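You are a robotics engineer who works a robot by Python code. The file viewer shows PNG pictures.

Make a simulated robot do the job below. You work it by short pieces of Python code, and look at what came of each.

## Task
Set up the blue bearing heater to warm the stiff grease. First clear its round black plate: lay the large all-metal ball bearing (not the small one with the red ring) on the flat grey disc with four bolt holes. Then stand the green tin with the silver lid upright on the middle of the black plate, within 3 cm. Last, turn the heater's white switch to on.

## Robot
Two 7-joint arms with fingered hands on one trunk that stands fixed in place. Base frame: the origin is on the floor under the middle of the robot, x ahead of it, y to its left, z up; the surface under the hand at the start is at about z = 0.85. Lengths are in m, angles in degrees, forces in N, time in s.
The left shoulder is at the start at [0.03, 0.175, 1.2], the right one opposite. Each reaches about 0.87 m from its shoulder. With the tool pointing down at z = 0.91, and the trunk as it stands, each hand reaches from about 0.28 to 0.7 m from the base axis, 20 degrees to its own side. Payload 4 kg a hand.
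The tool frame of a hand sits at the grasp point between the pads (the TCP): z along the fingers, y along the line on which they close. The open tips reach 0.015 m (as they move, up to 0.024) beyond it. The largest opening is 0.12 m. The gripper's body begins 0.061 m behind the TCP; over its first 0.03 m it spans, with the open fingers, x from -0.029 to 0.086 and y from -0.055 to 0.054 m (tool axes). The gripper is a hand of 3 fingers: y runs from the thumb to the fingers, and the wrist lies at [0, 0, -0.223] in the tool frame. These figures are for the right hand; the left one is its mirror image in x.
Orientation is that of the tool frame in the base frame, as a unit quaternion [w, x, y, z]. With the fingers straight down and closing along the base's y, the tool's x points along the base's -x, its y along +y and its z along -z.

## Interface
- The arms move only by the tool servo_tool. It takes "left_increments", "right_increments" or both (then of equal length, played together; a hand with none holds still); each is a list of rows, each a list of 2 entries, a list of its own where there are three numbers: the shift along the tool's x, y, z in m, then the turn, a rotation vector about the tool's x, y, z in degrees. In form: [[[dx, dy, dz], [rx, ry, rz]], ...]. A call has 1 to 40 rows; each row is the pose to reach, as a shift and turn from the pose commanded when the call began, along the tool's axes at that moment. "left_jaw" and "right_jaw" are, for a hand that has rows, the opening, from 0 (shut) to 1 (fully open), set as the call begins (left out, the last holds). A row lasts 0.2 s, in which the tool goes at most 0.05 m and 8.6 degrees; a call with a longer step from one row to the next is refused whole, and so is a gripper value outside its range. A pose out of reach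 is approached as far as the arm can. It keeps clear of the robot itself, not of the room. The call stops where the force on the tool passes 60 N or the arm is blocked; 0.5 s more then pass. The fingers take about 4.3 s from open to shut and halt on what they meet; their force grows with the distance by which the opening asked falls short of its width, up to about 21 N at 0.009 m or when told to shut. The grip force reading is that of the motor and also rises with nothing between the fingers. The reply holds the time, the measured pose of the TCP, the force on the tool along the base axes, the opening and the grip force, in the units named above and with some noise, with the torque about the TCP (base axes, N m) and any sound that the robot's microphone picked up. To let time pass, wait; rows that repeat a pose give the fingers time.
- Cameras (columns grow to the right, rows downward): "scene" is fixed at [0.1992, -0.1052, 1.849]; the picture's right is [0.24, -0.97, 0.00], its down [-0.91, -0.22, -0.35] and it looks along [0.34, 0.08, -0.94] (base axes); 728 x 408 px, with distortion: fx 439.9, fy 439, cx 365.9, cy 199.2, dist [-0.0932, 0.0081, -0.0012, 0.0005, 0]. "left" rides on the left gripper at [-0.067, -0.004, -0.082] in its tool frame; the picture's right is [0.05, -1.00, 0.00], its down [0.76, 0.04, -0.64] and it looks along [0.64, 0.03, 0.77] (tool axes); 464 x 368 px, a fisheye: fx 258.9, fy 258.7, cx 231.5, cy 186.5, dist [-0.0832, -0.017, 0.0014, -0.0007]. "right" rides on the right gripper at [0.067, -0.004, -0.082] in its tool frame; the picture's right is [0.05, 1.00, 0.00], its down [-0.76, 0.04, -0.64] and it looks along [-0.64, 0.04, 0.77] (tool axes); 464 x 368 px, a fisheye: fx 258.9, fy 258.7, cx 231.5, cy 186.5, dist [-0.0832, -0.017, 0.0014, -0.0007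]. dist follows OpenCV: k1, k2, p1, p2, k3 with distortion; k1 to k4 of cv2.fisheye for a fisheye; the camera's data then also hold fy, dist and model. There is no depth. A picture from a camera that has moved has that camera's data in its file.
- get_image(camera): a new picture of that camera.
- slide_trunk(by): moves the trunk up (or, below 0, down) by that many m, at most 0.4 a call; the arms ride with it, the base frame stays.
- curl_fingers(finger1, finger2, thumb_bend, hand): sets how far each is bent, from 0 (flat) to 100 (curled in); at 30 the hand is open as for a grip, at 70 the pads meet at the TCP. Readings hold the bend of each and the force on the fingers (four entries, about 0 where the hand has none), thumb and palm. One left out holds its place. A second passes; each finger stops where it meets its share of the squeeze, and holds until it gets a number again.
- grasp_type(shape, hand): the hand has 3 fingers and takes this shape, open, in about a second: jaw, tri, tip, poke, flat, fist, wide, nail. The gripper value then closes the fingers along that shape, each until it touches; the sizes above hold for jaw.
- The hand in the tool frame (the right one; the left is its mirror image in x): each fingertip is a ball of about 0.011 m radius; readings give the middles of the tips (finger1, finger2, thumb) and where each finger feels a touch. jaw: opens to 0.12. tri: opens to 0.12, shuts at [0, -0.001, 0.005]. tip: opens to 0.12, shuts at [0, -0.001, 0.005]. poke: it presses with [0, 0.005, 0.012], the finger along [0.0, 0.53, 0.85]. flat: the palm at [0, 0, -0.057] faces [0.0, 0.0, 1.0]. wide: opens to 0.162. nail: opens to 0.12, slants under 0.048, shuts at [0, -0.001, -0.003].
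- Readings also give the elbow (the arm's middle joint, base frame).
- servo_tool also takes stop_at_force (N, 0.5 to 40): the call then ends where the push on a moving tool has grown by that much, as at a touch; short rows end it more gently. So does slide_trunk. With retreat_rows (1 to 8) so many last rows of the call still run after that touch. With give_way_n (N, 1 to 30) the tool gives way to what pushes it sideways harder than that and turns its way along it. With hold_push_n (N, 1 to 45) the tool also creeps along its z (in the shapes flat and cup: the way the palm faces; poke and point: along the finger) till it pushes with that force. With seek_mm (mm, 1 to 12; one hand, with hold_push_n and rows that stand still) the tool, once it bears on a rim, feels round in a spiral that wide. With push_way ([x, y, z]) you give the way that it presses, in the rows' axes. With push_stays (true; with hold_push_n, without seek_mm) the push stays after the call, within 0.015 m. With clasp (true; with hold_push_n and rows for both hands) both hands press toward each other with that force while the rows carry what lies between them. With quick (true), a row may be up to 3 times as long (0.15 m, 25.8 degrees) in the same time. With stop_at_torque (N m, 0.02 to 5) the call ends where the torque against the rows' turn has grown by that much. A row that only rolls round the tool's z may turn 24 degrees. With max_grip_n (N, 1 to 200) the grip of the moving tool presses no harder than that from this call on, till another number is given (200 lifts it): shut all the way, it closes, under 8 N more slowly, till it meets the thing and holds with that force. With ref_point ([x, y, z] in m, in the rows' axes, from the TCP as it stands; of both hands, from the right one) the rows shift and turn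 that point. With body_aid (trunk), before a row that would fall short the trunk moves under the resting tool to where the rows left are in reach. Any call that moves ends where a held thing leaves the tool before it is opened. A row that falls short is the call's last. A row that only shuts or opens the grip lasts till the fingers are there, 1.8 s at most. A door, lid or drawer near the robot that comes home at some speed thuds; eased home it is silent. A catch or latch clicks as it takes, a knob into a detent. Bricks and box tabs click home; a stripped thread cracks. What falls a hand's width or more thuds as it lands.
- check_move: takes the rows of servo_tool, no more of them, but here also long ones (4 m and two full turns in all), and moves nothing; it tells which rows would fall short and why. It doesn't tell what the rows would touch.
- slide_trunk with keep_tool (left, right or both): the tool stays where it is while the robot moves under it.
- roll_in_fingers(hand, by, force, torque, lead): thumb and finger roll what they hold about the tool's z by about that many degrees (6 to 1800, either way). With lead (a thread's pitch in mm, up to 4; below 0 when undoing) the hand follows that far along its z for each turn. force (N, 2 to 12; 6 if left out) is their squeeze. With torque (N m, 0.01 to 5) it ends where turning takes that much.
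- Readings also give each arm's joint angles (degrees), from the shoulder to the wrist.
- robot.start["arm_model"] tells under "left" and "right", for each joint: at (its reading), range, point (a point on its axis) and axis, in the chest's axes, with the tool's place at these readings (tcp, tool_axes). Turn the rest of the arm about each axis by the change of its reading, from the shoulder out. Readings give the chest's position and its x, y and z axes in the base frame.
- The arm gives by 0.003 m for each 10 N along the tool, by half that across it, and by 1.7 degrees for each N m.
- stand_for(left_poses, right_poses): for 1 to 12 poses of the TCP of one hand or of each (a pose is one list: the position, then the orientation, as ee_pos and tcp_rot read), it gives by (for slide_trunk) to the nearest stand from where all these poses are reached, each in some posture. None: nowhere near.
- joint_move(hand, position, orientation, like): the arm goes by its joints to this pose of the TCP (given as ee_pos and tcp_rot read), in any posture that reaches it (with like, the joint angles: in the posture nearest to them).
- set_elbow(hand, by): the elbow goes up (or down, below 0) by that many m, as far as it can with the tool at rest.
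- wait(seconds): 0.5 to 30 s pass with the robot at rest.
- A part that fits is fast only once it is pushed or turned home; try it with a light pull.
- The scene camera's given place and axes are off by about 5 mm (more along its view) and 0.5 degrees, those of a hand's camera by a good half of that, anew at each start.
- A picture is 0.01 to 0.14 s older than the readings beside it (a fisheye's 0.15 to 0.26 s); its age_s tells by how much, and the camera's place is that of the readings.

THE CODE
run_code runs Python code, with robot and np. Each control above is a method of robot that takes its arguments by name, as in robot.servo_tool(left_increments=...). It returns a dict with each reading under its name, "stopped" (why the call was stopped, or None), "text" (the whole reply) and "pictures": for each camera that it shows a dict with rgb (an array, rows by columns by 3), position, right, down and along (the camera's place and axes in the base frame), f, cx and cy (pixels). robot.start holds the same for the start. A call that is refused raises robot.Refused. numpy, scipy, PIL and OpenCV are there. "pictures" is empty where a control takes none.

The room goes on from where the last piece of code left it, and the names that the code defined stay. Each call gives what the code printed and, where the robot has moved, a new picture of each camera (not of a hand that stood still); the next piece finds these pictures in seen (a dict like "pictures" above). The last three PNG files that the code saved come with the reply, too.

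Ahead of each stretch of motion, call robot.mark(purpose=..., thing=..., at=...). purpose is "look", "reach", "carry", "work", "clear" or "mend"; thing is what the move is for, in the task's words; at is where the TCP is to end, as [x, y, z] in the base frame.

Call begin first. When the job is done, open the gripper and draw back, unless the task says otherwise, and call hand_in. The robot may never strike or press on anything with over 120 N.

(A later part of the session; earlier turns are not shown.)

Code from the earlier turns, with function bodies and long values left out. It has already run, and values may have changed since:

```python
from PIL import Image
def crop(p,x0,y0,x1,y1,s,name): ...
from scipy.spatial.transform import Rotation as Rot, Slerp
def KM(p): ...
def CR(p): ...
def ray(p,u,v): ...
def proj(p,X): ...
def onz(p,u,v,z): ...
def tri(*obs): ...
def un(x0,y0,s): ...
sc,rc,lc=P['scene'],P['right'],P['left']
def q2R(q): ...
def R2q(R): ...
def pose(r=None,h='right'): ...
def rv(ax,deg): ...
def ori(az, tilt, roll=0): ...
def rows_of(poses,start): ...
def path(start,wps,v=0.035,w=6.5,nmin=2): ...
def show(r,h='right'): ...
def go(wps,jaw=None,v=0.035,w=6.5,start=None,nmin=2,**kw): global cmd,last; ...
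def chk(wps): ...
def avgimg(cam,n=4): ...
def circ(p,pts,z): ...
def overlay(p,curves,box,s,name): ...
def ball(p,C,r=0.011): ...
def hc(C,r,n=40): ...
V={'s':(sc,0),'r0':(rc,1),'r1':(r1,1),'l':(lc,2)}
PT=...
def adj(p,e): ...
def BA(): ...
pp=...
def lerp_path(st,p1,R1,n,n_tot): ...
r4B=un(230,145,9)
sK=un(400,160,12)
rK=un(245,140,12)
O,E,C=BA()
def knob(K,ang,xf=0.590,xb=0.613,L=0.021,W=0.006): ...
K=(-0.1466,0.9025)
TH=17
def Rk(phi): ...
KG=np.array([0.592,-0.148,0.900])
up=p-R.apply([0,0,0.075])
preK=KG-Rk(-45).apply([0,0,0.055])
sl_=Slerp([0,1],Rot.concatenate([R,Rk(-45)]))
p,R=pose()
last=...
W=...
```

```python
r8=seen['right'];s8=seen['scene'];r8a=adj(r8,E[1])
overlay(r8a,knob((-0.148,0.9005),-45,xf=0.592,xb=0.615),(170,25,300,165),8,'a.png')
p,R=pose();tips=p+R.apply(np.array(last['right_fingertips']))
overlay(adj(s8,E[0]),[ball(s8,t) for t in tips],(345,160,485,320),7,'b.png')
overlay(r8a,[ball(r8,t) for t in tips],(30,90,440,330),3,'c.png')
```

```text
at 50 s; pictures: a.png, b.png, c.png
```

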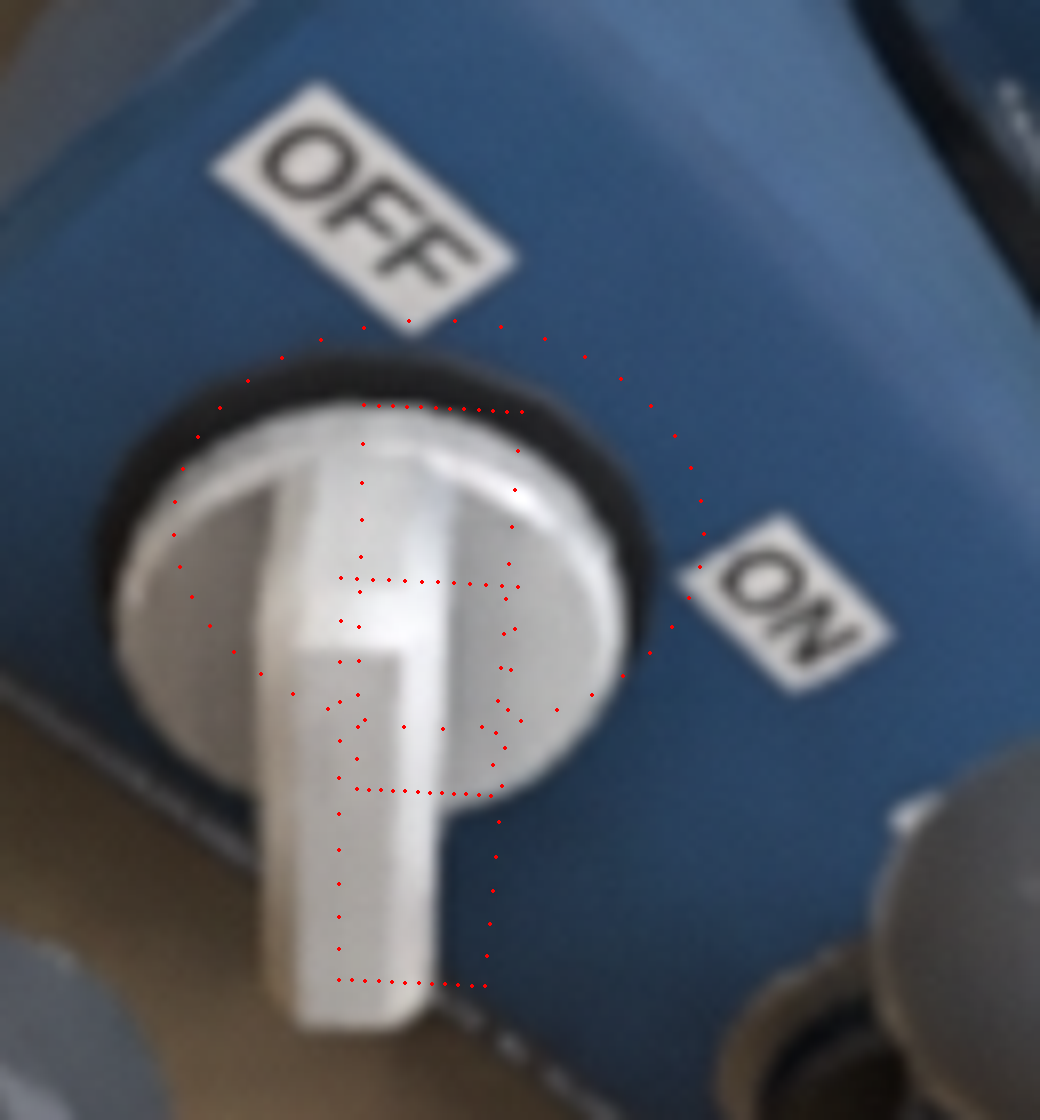

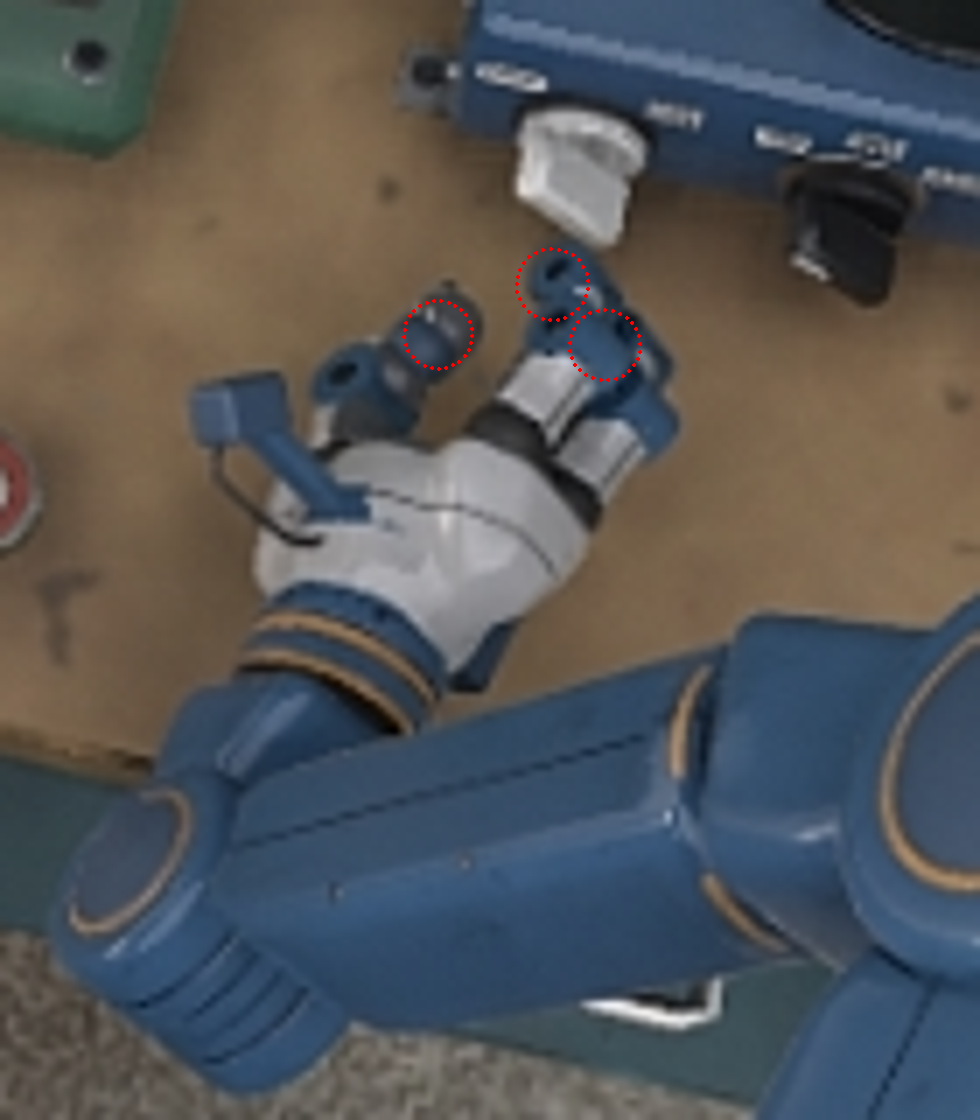

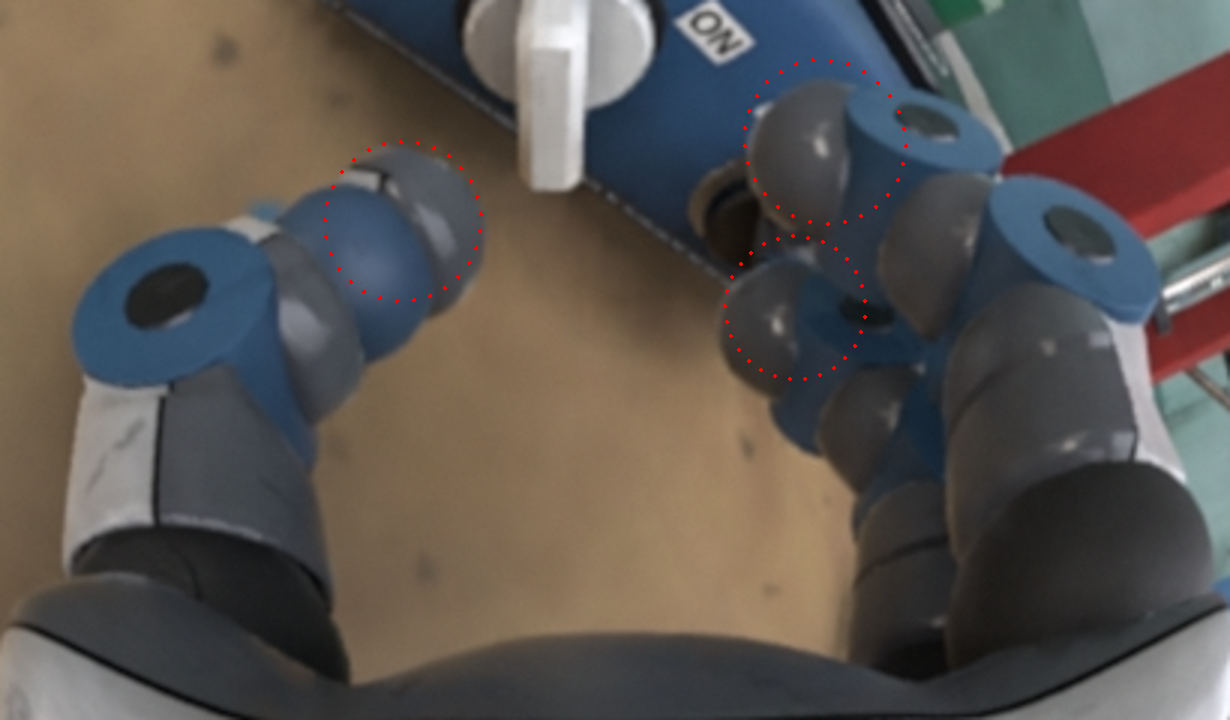

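```python
r8A=un(170,25,8);r8C=un(30,90,3)
V['r8']=(r8,1)
PT['on']['r8']=r8A(787,604);PT['off']['r8']=r8A(363,211);PT['spotE']['r8']=r8C(223,49)
PT['ktop']={'r4':r4B(1078,376),'s':sK(235,332),'r0':rK(895,283),'r8':r8A(350,648)}
PT['klow']={'r4':r4B(838,168),'s':sK(366,428),'r0':rK(695,175),'r8':r8A(350,1028)}
PT['kbase']={'r4':r4B(1020,470),'s':sK(275,225),'r0':rK(860,425),'r8':r8A(458,492)}
PT['foot']={'s':sK(75,122),'r8':(132,71.5)}
O,E,C=BA()
print((O['ktop']+O['klow'])/2, O['ktop']-O['klow'])
```

```text
rms 0.8360704483466093 6.59482116965286
[[-0.005   0.0006  0.0093 -0.0036  0.0013 -0.0023]
 [-0.0005  0.0018  0.004  -0.0019  0.0029 -0.0048]
 [-0.0001  0.0013 -0.0014  0.0002  0.0046 -0.0014]]
bolt1 [ 0.6556 -0.5315  0.8679] [0.0013 0.0015 0.0021]
bolt2 [ 0.8927 -0.5301  0.8707] [0.0026 0.0024 0.0025]
bolt3 [0.8988 0.0224 0.8899] [0.0024 0.0015 0.0023]
heat [ 0.8464 -0.2906  1.0093] [0.0021 0.0009 0.0016]
ready [ 0.8471 -0.3606  1.009 ] [0.0018 0.0011 0.0016]
red [ 0.6137 -0.3662  0.9131] [0.0011 0.0009 0.0016]
backR [ 0.8523 -0.3969  0.9517] [0.0028 0.0017 0.0023]
disc [0.5006 0.152  0.8628] [0.0016 0.0009 0.0026]
d1 [0.5324 0.171  0.8637] [0.0017 0.001  0.0028]
d2 [0.5193 0.1201 0.8631] [0.0016 0.0009 0.0026]
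d3 [0.4686 0.1327 0.864 ] [0.0014 0.0006 0.0021]
d4 [0.4817 0.1839 0.8634] [0.0016 0.0007 0.0024]
small [0.4658 0.0252 0.8605] [0.0013 0.0008 0.0017]
spotB [0.4323 0.201  0.8467] [0.0016 0.0011 0.0028]
spotC [ 0.5783 -0.2916  0.8498] [0.0024 0.001  0.0046]
spotD [ 0.5694 -0.1133  0.8489] [0.0016 0.001  0.0017]
spotE [ 0.6083 -0.0857  0.8473] [0.0017 0.0008 0.002 ]
spotF [ 0.4057 -0.3035  0.8488] [0.0013 0.0009 0.0023]
bolt4 [0.6141 0.1785 0.8895] [0.0022 0.0007 0.0019]
on [ 0.6264 -0.1717  0.922 ] [0.0013 0.0008 0.0013]
70 [ 0.626  -0.2082  0.9202] [0.0015 0.0009 0.0014]
90 [ 0.6258 -0.2366  0.9332] [0.0016 0.0008 0.0014]
off [ 0.6258 -0.1179  0.9219] [0.0014 0.0008 0.0013]
ktop [ 0.5912 -0.1315  0.9111] [0.0014 0.0009 0.0014]
klow [ 0.5906 -0.1601  0.8828] [0.0013 0.0008 0.0013]
kbase [ 0.6092 -0.1352  0.9166] [0.0014 0.0008 0.0013]
foot [ 0.654  -0.0909  0.8512] [0.0021 0.0008 0.002 ]
bearing [ 0.7081 -0.2708  0.9744  0.0315] [0.0013 0.0008 0.0016 0.0003]
ring [ 0.7364 -0.2505  0.958   0.0555] [0.0015 0.0008 0.0017 0.0005]
plate [ 0.7352 -0.2508  0.958   0.0839] [0.0016 0.0008 0.0021 0.001 ]
tin [ 0.4754 -0.2583  0.9381  0.0417] [0.0012 0.0007 0.001  0.0003]
[ 0.5909 -0.1458  0.8969] [0.0006 0.0286 0.0283]
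at 50 s; pictures: none, as the robot has not moved
```

```python
p,R=pose()
def intool(cam,u,v,x):
    o=R.inv().apply(cam['position']-p);d=R.inv().apply(ray(cam,u,v));return o+d*(x-o[0])/d[0]
for n,uv,x in [('f1 mid',r8C(1080,233),0.024),('f1 mid outer',r8C(1158,275),0.024),('f1 dist',r8C(927,122),0.024),('f1 dist outer',r8C(1000,160),0.024),('f1 dist far',r8C(870,85),0.024),('f1 tip far',r8C(820,83),0.012),('th',r8C(167,295),0.011),('th outer',r8C(73,330),0.011),('th far',r8C(410,146),-0.003)]:
    print(n,intool(C['r8'],*uv,x))
def Rk2(phi,th,yw): return rv([1,0,0],phi)*ori(0,90-th)*rv([0,0,1],180)*rv([1,0,0],yw)
kn=intool(C['r8'],*r8C(1158,275),0.024)
pts=np.array([[-0.024,kn[1],kn[2]],[-0.029,0.054,-0.061],[-0.011,-0.058,-0.03],[-0.02,-0.055,-0.061],[-0.024,0.036,0.005],[-0.06,0.015,-0.11],[-0.06,-0.015,-0.11]])
for th,yw in [(17,0),(22,0),(25,0),(22,-5),(22,5)]:
    for phi in [-45,0,45,50]: print(th,yw,phi,(Rk2(phi,th,yw).apply(pts-[0,0,0.005])[:,2]+0.047).round(4))
```

```text
f1 mid [ 0.024   0.0516 -0.0198]
f1 mid outer [ 0.024   0.0615 -0.0264]
f1 dist [0.024  0.0386 0.0025]
f1 dist outer [ 0.024   0.0465 -0.0052]
f1 dist far [0.024  0.0333 0.0119]
f1 tip far [0.012  0.0349 0.038 ]
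th [ 0.011  -0.0515 -0.0227]
th outer [ 0.011  -0.063  -0.0297]
th far [-0.003  -0.0348  0.0345]
17 0 -45 [0.0808 0.0792 0.0058 0.0082 0.0562 0.0408 0.0196]
17 0 0 [0.0332 0.0386 0.0467 0.0472 0.024  0.0232 0.0232]
17 0 45 [-0.0062  0.0029  0.0878  0.086   0.0053  0.0196  0.0408]
17 0 50 [-0.009   0.0002  0.0912  0.0892  0.0047  0.0202  0.0432]
22 0 -45 [0.0831 0.0837 0.008  0.0125 0.0567 0.0487 0.0275]
22 0 0 [0.0365 0.0448 0.0499 0.0532 0.0247 0.0344 0.0344]
22 0 45 [-0.0039  0.0073  0.0901  0.0903  0.0058  0.0275  0.0487]
22 0 50 [-0.0069  0.0042  0.0933  0.0931  0.0051  0.0274  0.0504]
25 0 -45 [0.0845 0.0863 0.0094 0.015  0.0571 0.0535 0.0323]
25 0 0 [0.0385 0.0486 0.0518 0.0568 0.0252 0.0412 0.0412]
25 0 45 [-0.0025  0.01    0.0914  0.0928  0.0062  0.0323  0.0535]
25 0 50 [-0.0056  0.0067  0.0945  0.0954  0.0054  0.0318  0.0548]
22 -5 -45 [0.0824 0.0806 0.0047 0.0072 0.0575 0.0418 0.02  ]
22 -5 0 [0.0385 0.0465 0.048  0.0513 0.0259 0.0348 0.0338]
22 -5 45 [-0.0004  0.0127  0.0907  0.0928  0.0067  0.0349  0.0553]
22 -5 50 [-0.0033  0.0099  0.0942  0.0961  0.006   0.0354  0.0576]
22 5 -45 [0.0834 0.0863 0.0117 0.0179 0.0558 0.0553 0.0349]
22 5 0 [0.0345 0.043  0.0518 0.0549 0.0236 0.0338 0.0348]
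22 5 45 [-0.0071  0.0021  0.0891  0.0872  0.0051  0.02    0.0418]
22 5 50 [-0.0101 -0.0012  0.092   0.0896  0.0045  0.0194  0.0429]
at 50 s; pictures: none, as the robot has not moved
```

```python
AX=np.array([0.6005,-0.1458,0.897])
def kpose(phi,back=0,shift=0.004):
    R=Rk2(phi,17,-2);u=rv([1,0,0],phi).apply([0,0,1])
    return AX+shift*u-R.apply([0,-0.001,0.005+back]),R
g=kpose(-45);print(g[0])
g1=kpose(-45,0.028)
chk([g]+[kpose(x) for x in [-20,0,20,45]])
robot.mark(purpose='reach',thing="heater's white switch",at=g[0].tolist())
r=go([(g1[0]+[0,-0.001,0.002],g1[1]),g],jaw=0.18,v=0.005,stop_at_force=2.5)
```

```text
[ 0.5957 -0.1425  0.9015]
every row is in reach
right fingertips at the last pose, as now bent (base frame): [[0.604, -0.178, 0.89], [0.595, -0.158, 0.869], [0.599, -0.128, 0.92]]
stopped None t 53.0
  ee_pos [0.5959, -0.14, 0.9016]
  tcp_rot [0.321, 0.737, 0.22, 0.553]
  ft_force [-0.1, -0.2, -0.1]
  torque [0.02, 0.01, 0.0]
  grip_width 0.0221
  grasp_force 0.1
  finger forces [0.1, 0.0, 0.1, 0.0, 0.0, 0.0]
  fingertips [[0.0154, 0.0208, 0.0044], [-0.0146, 0.0207, 0.0054], [-0.0003, -0.0231, 0.0027]]
  joint angles [16.3, 79.2, 15.4, 105.7, 4.1, -90.2, 8.8]
  elbow [0.351, -0.2634, 1.1963]
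  chest [0.0002, -0.0005, 1.1983]
  * right joints allow a turn about the tool's z of [220.0, -270.0]
at 53 s; pictures: scene, right
```

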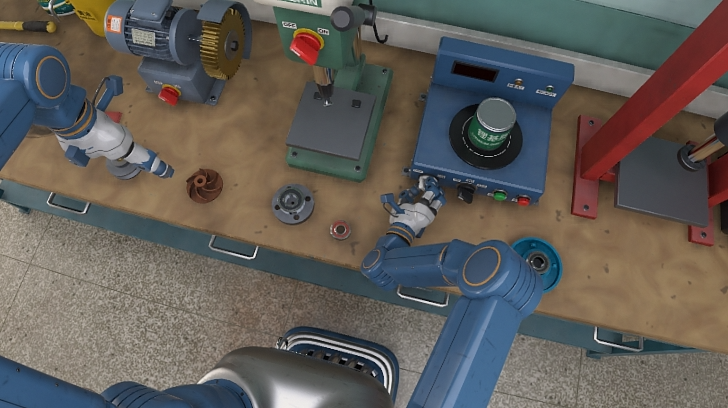

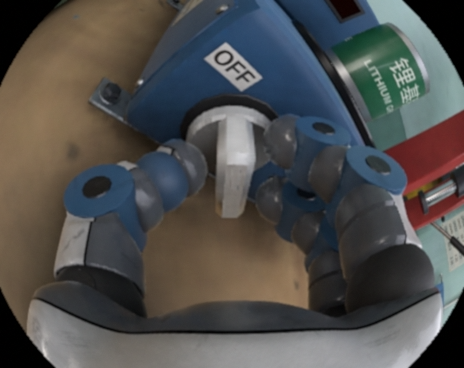

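```python
r9=seen['right']
robot.mark(purpose='work',thing="heater's white switch",at=kpose(45)[0].tolist())
st=pose()
last=robot.servo_tool(right_increments=rows_of([(g[0]+[0.0005,0.0005,0],g[1])]*4,st),right_jaw=0.0);show(last)
overlay(adj(r9,E[1]),knob((-0.1458,0.897),-45,xf=0.591,xb=0.614),(150,80,340,240),6,'a.png')
```

```text
stopped None t 54.3
  ee_pos [0.5934, -0.1447, 0.9046]
  tcp_rot [0.323, 0.737, 0.212, 0.555]
  ft_force [-5.5, -3.2, 6.6]
  torque [-0.04, -0.07, -0.03]
  grip_width 0.0096
  grasp_force 20.4
  finger forces [8.5, 3.6, 0.0, 0.0, 2.0, 0.1]
  fingertips [[0.0164, 0.0099, 0.0069], [-0.0152, 0.0111, 0.0086], [0.0002, -0.0209, 0.003]]
  joint angles [16.6, 79.0, 15.6, 106.1, 4.3, -90.9, 9.3]
  elbow [0.3535, -0.2668, 1.1963]
  chest [-0.0018, -0.0005, 1.1985]
  * left_mean force [0.21, -0.11, -0.07]
  * right_mean force [-6.69, -0.16, 3.61]
  * right_touch [[0.0156, 0.004, 0.0104], [-0.015, 0.0023, 0.008], [-0.0002, -0.0111, 0.0041]]
  * right joints allow a turn about the tool's z of [220.0, -270.0]
at 54 s; pictures: scene, right, a.png
```

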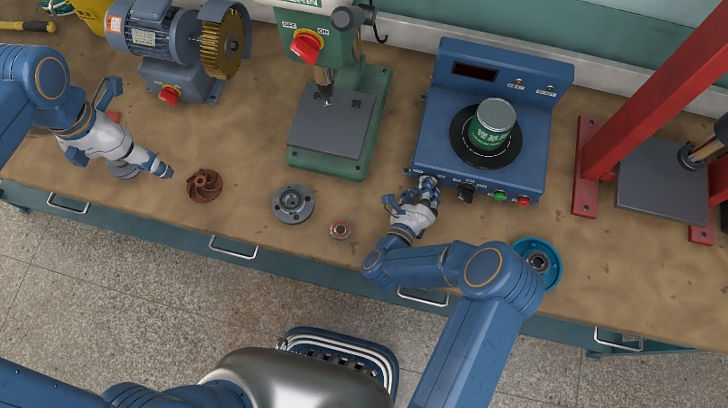

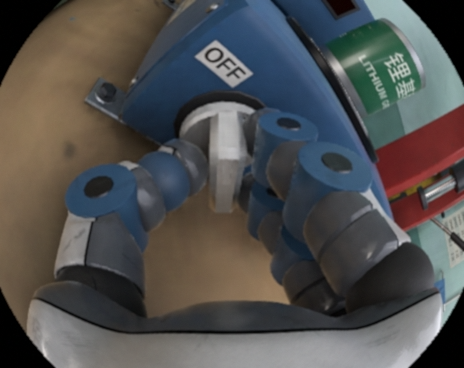

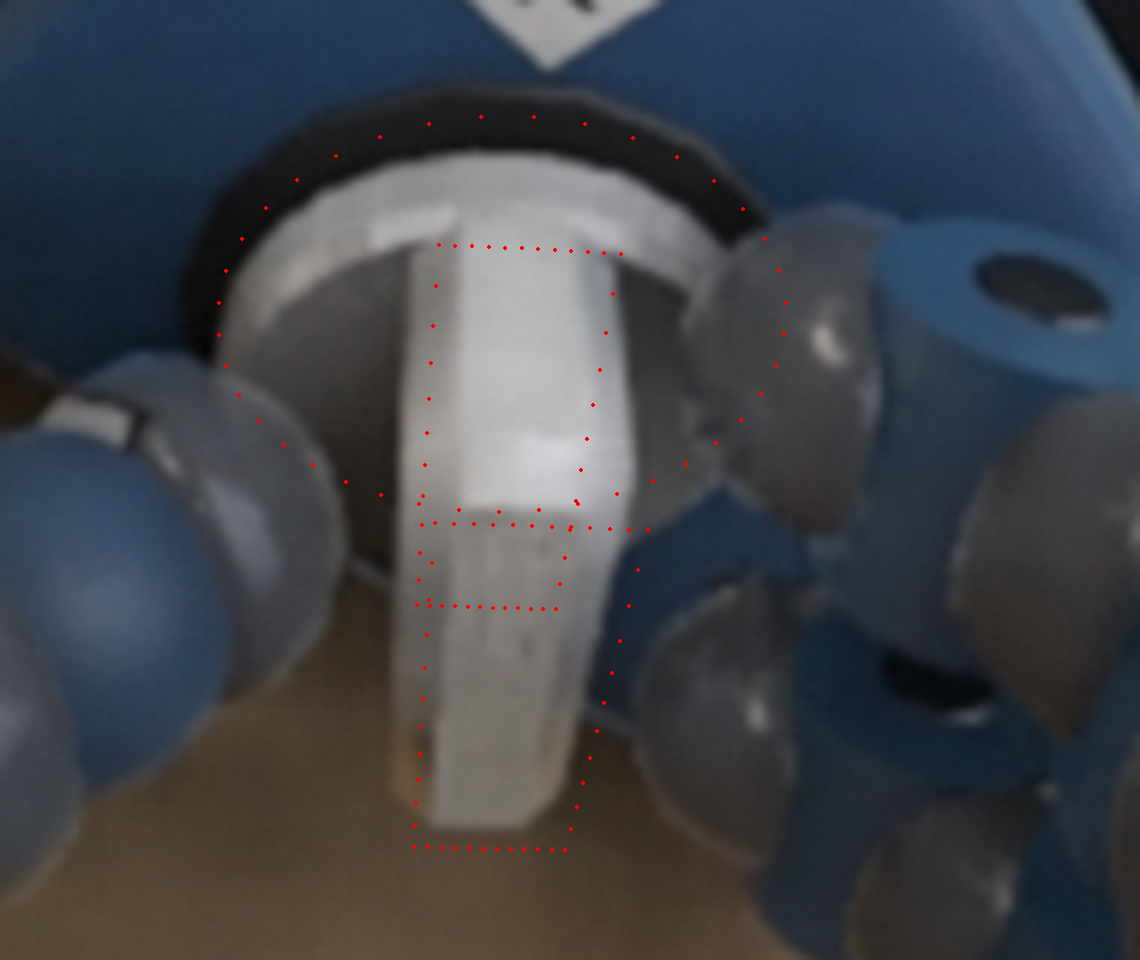

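```python
last=robot.get_image(camera='right');show(last)
c0=(np.array([0.5957,-0.1428,0.9022]),g[1])
def turned(c,deg,off):
    Q=rv([1,0,0],deg);return AX+Q.apply(c[0]+off-AX),Q*c[1]
off=np.array([-0.0012,-0.0008,0.0008])
pp=[turned(c0,d,off) for d in [1,4,9,15,21,27,33,39,45,51,57,63,69,74,78,80]]
last=robot.servo_tool(right_increments=rows_of(pp,c0),stop_at_torque=0.6);show(last);print(last['text'][-300:])
```

```text
Traceback (most recent call last):
  File "code38", line 2, in <module>
    last=robot.get_image(camera='right');show(last)
                                         ~~~~^^^^^^
  File "code3", line 26, in show
    print('stopped',r['stopped'],'t',r['time_s'])
                                     ~^^^^^^^^^^
KeyError: 'time_s'
at 54 s; pictures: none, as the robot has not moved
```

```python
c0=(np.array([0.5957,-0.1428,0.9022]),g[1])
def turned(c,deg,off):
    Q=rv([1,0,0],deg);return AX+Q.apply(c[0]+off-AX),Q*c[1]
off=np.array([-0.0012,-0.0008,0.0008])
pp=[turned(c0,d,off) for d in [1,4,9,15,21,27,33,39,45,51,57,63,69,74,78,80]]
last=robot.servo_tool(right_increments=rows_of(pp,c0),stop_at_torque=0.6);show(last);print(pp[-1][0])
```

```text
stopped None t 58.0
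  ee_pos [0.5954, -0.1522, 0.8982]
  tcp_rot [-0.225, 0.769, -0.195, 0.566]
  ft_force [0.7, 0.8, 0.1]
  torque [-0.03, 0.12, -0.28]
  grip_width 0.0111
  grasp_force 21.1
  finger forces [13.9, 5.0, 0.0, 0.0, 16.6, 0.1]
  fingertips [[0.0161, 0.0119, 0.0085], [-0.0159, 0.0094, 0.0064], [-0.0007, -0.0205, 0.0021]]
  joint angles [46.7, 80.1, 35.5, 110.2, -24.2, -60.6, 68.7]
  elbow [0.2771, -0.3983, 1.1457]
  chest [-0.0004, -0.0009, 1.198]
  * right_touch [[0.0117, 0.0097, 0.0179], [-0.0154, 0.0013, 0.0056], [-0.0001, -0.0106, 0.0028]]
  * right joints allow a turn about the tool's z of [160.0, -360.0]
[ 0.5945 -0.1513  0.9002]
at 58 s; pictures: scene, right
```

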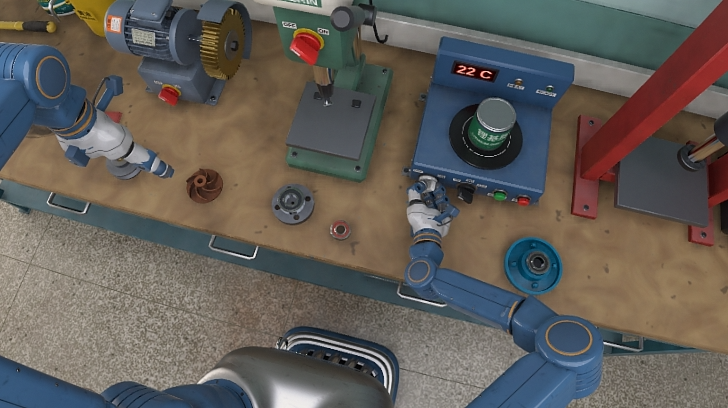

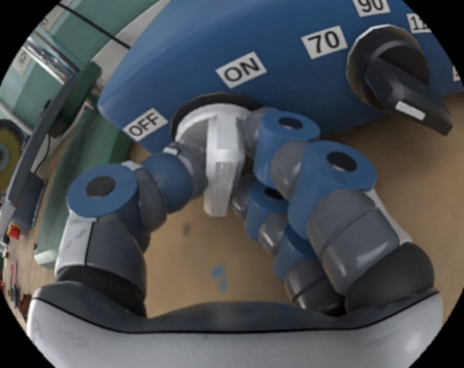

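```python
c1_=pp[-1]
pp=[turned(c0,d,off) for d in [82.5,85,87]]
pp=[(p_+[-0.0003,0,0.0008],R_) for p_,R_ in pp]
last=robot.servo_tool(right_increments=rows_of(pp,c1_),stop_at_torque=0.3);show(last)
ra=robot.get_image(camera='right')['pictures']['right']
overlay(adj(ra,E[1]),knob((-0.1458,0.897),45,xf=0.591,xb=0.614),(150,40,340,240),5,'a.png')
```

```text
stopped None t 58.9
  ee_pos [0.5931, -0.1519, 0.8982]
  tcp_rot [-0.273, 0.755, -0.224, 0.553]
  ft_force [0.4, 2.5, -0.4]
  torque [-0.03, 0.17, -0.24]
  grip_width 0.011
  grasp_force 20.8
  finger forces [14.0, 5.2, 0.0, 0.1, 17.0, 0.1]
  fingertips [[0.0161, 0.0119, 0.0085], [-0.0162, 0.0082, 0.0066], [-0.0007, -0.0205, 0.0021]]
  joint angles [49.6, 81.5, 37.2, 109.5, -28.2, -57.3, 74.6]
  elbow [0.2616, -0.4073, 1.1381]
  chest [-0.0003, -0.0009, 1.198]
  * right_touch [[0.0119, 0.011, 0.0183], [-0.015, 0.0007, 0.0054], [-0.0006, -0.0109, 0.0032]]
  * right joints allow a turn about the tool's z of [160.0, -360.0]
  * heard click
at 59 s; pictures: scene, right, a.png
```

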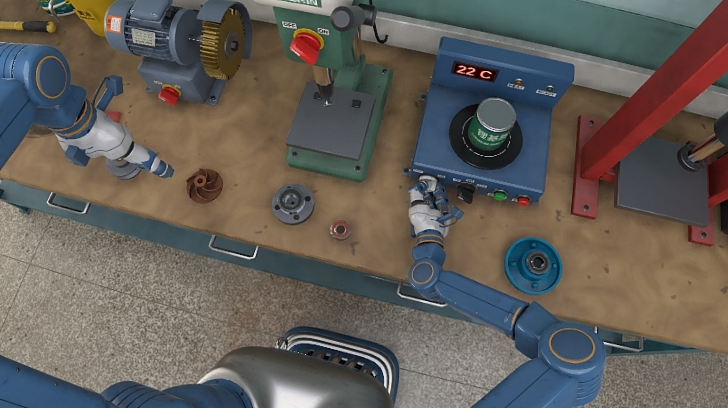

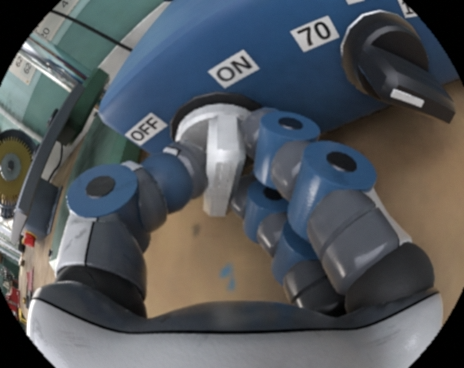

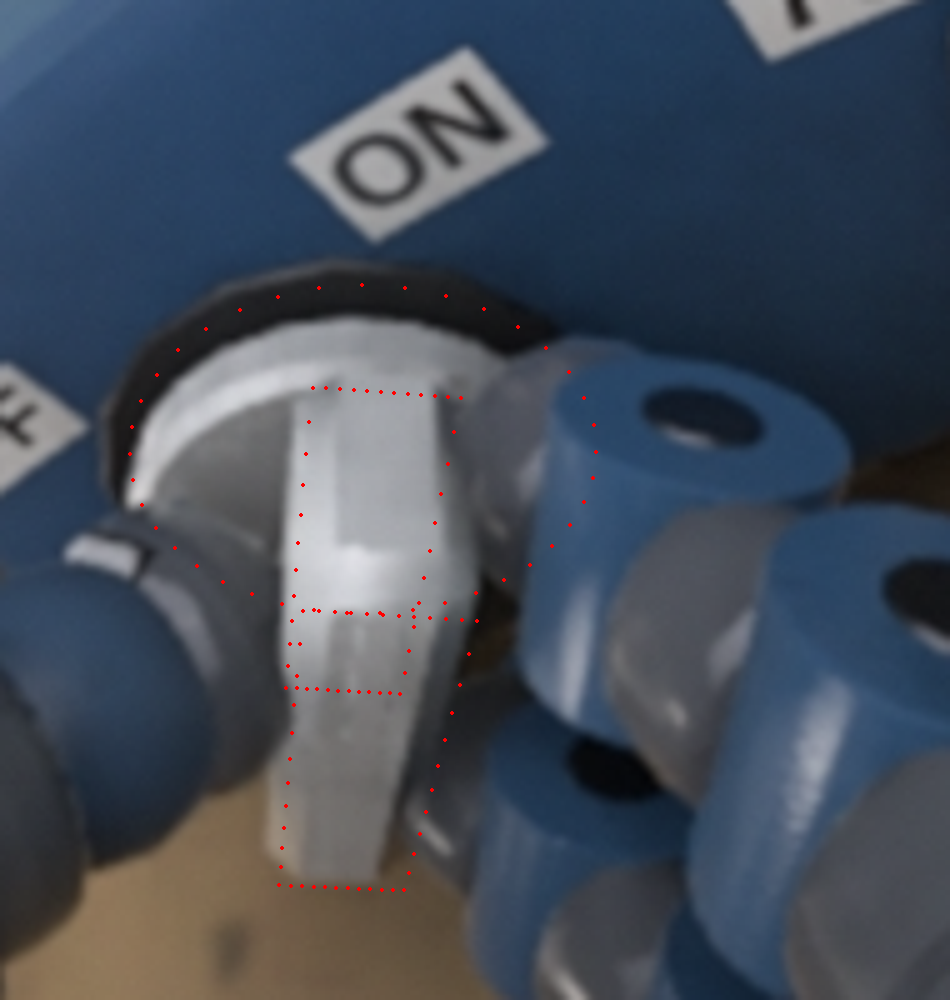

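```python
END=[0.44,-0.22,1.06]
robot.mark(purpose='clear',thing="heater's white switch",at=END)
rows=[[[x,y,-z],[0,0,0]] for x,y,z in [(0,-0.001,0.0005),(0,-0.003,0.001),(0.0005,-0.004,0.0015),(0.001,-0.004,0.004),(0.002,-0.004,0.012),(0.005,-0.004,0.025),(0.012,-0.007,0.04),(0.02,-0.014,0.052)]]
last=robot.servo_tool(right_increments=rows,right_jaw=0.17);show(last)
if last['stopped'] is None:
    p,R=pose()
    r=go([(p+[-0.03,-0.01,0.05],rv([0,1,0],6)*R),(END,rv([0,1,0],18)*R)],jaw=1.0,v=0.018)
```

```text
stopped None t 60.8
  ee_pos [0.5505, -0.1627, 0.9354]
  tcp_rot [-0.275, 0.753, -0.226, 0.553]
  ft_force [-0.6, 0.2, -0.6]
  torque [0.03, -0.03, 0.02]
  grip_width 0.0201
  grasp_force 0.0
  finger forces [0.0, 0.0, 0.0, 0.1, 0.1, 0.0]
  fingertips [[0.0162, 0.0213, 0.0049], [-0.0149, 0.0215, 0.0044], [-0.0003, -0.0216, 0.0025]]
  joint angles [54.4, 75.1, 37.9, 122.3, -27.3, -61.7, 72.8]
  elbow [0.2404, -0.4333, 1.1655]
  chest [-0.0008, -0.001, 1.1981]
  * right joints allow a turn about the tool's z of [170.0, -360.0]
stopped None t 63.3
  ee_pos [0.462, -0.2083, 1.0462]
  tcp_rot [-0.241, 0.82, -0.262, 0.448]
  ft_force [0.1, -1.0, 0.6]
  torque [0.02, -0.01, 0.03]
  grip_width 0.1181
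  grasp_force 0.2
  finger forces [0.2, 0.0, 0.0, 0.0, 0.1, 0.0]
  fingertips [[0.0154, 0.0701, 0.0046], [-0.0154, 0.0703, 0.0049], [-0.0006, -0.0726, 0.0028]]
  joint angles [65.6, 39.2, 51.8, 146.8, -0.5, -47.4, 77.8]
  elbow [0.1481, -0.443, 1.3589]
  chest [-0.0003, -0.0012, 1.198]
  * right hand out of reach, approached as far as the arm can row 10 (row 10: joint 4 at its end (1 is at the shoulder); short by 0.009 m and 1.0 degrees)
  * right joints allow a turn about the tool's z of [190.0, -360.0]
at 63 s; pictures: scene, right
```

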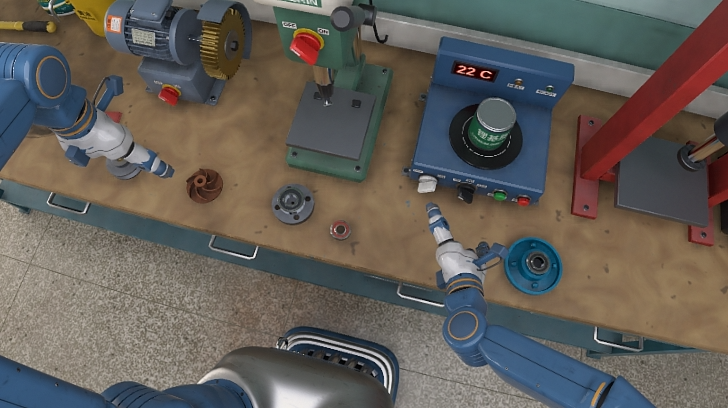

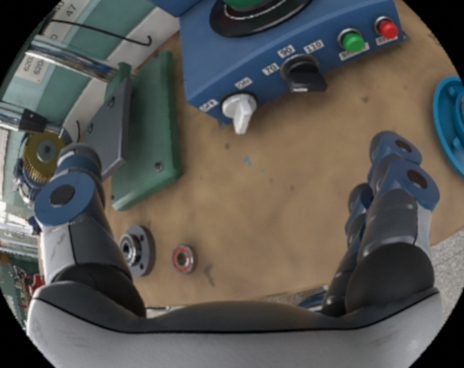

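```python
sf=adj(seen['scene'],E[0]);rf=adj(seen['right'],E[1])
pc=O['ring'][:3]
overlay(sf,[hc(pc+[0,0,0.089],0.0417),hc(pc,0.0555)],(400,50,580,220),5,'a.png')
print('lid centre',onz(C['s'],495.7,113.7,0.958+0.089),'plate',pc)
crop(rf,105,210,205,290,8,'b.png')
d=np.abs(sf['rgb'].astype(int)-sc['rgb'].astype(int)).max(2);Image.fromarray(np.clip(d*3,0,255).astype(np.uint8)).resize((1456,816)).save('c.png')
```

```text
lid centre [ 0.7362 -0.2491  1.047 ] plate [ 0.7364 -0.2505  0.958 ]
at 63 s; pictures: a.png, b.png, c.png
```

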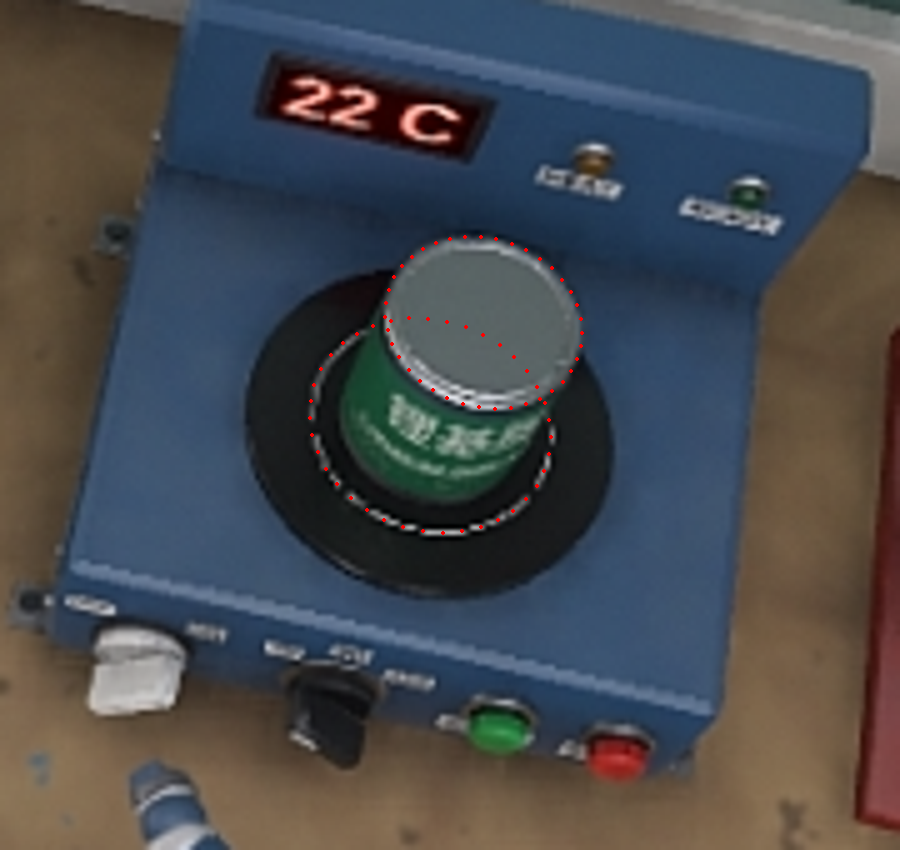

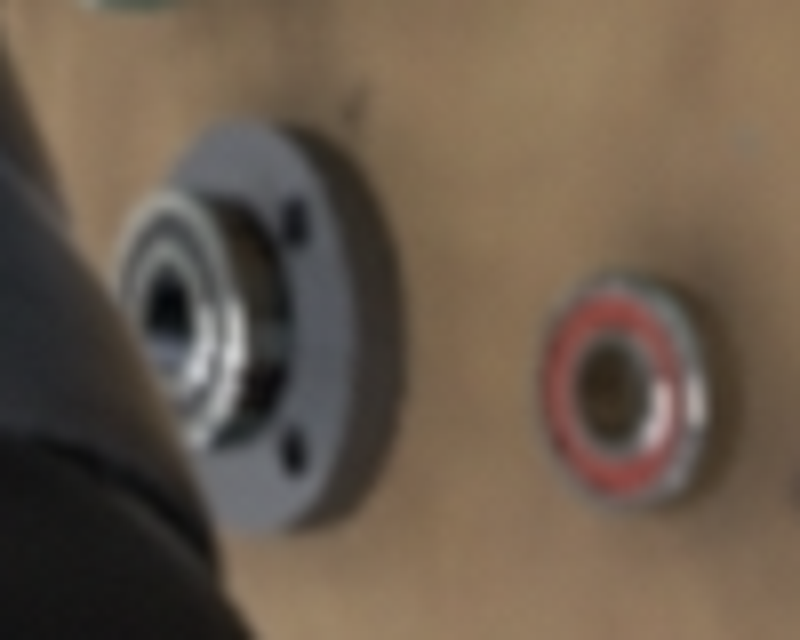

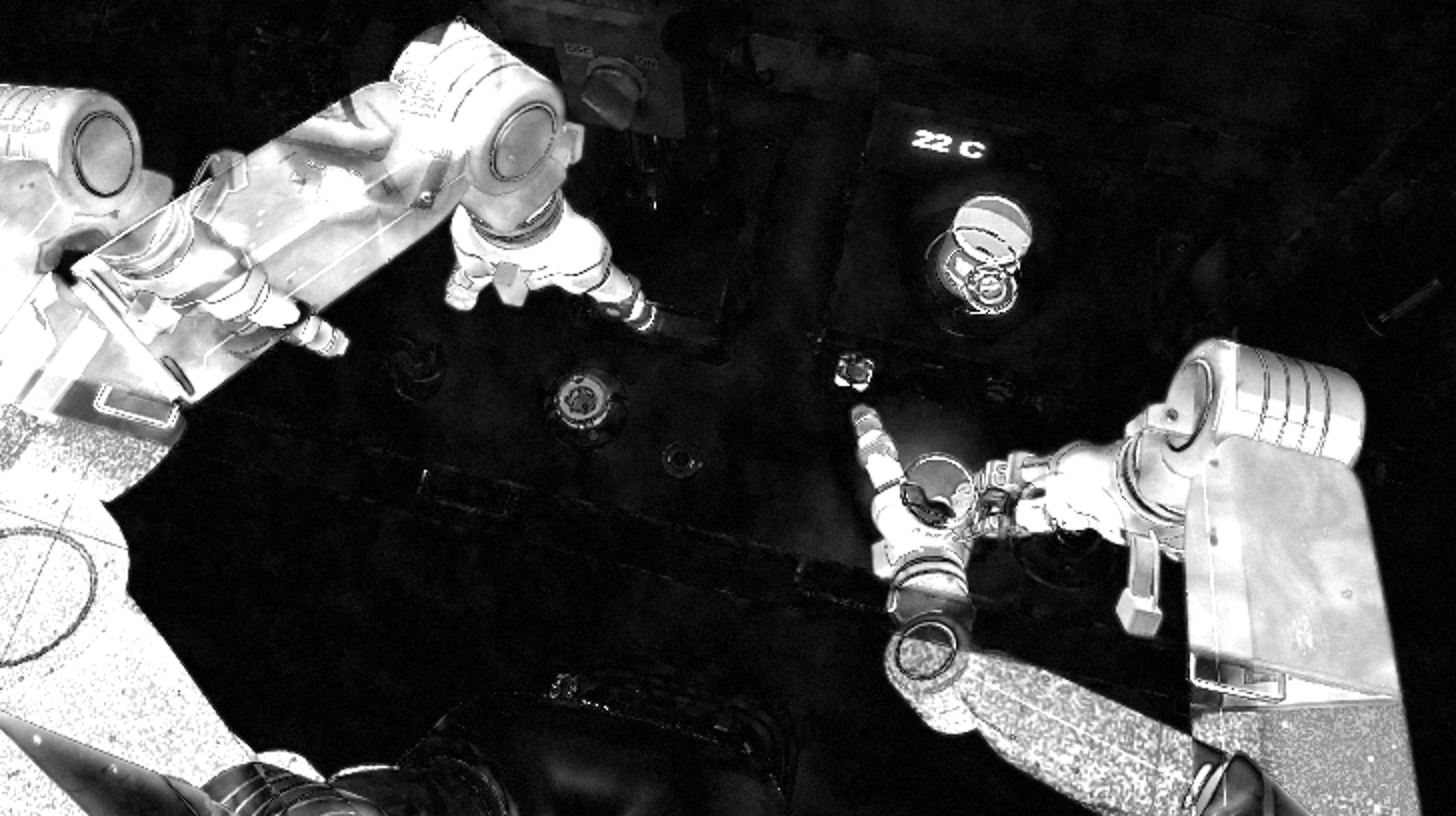

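Request:
hand_in()

```text
Handed in.
```

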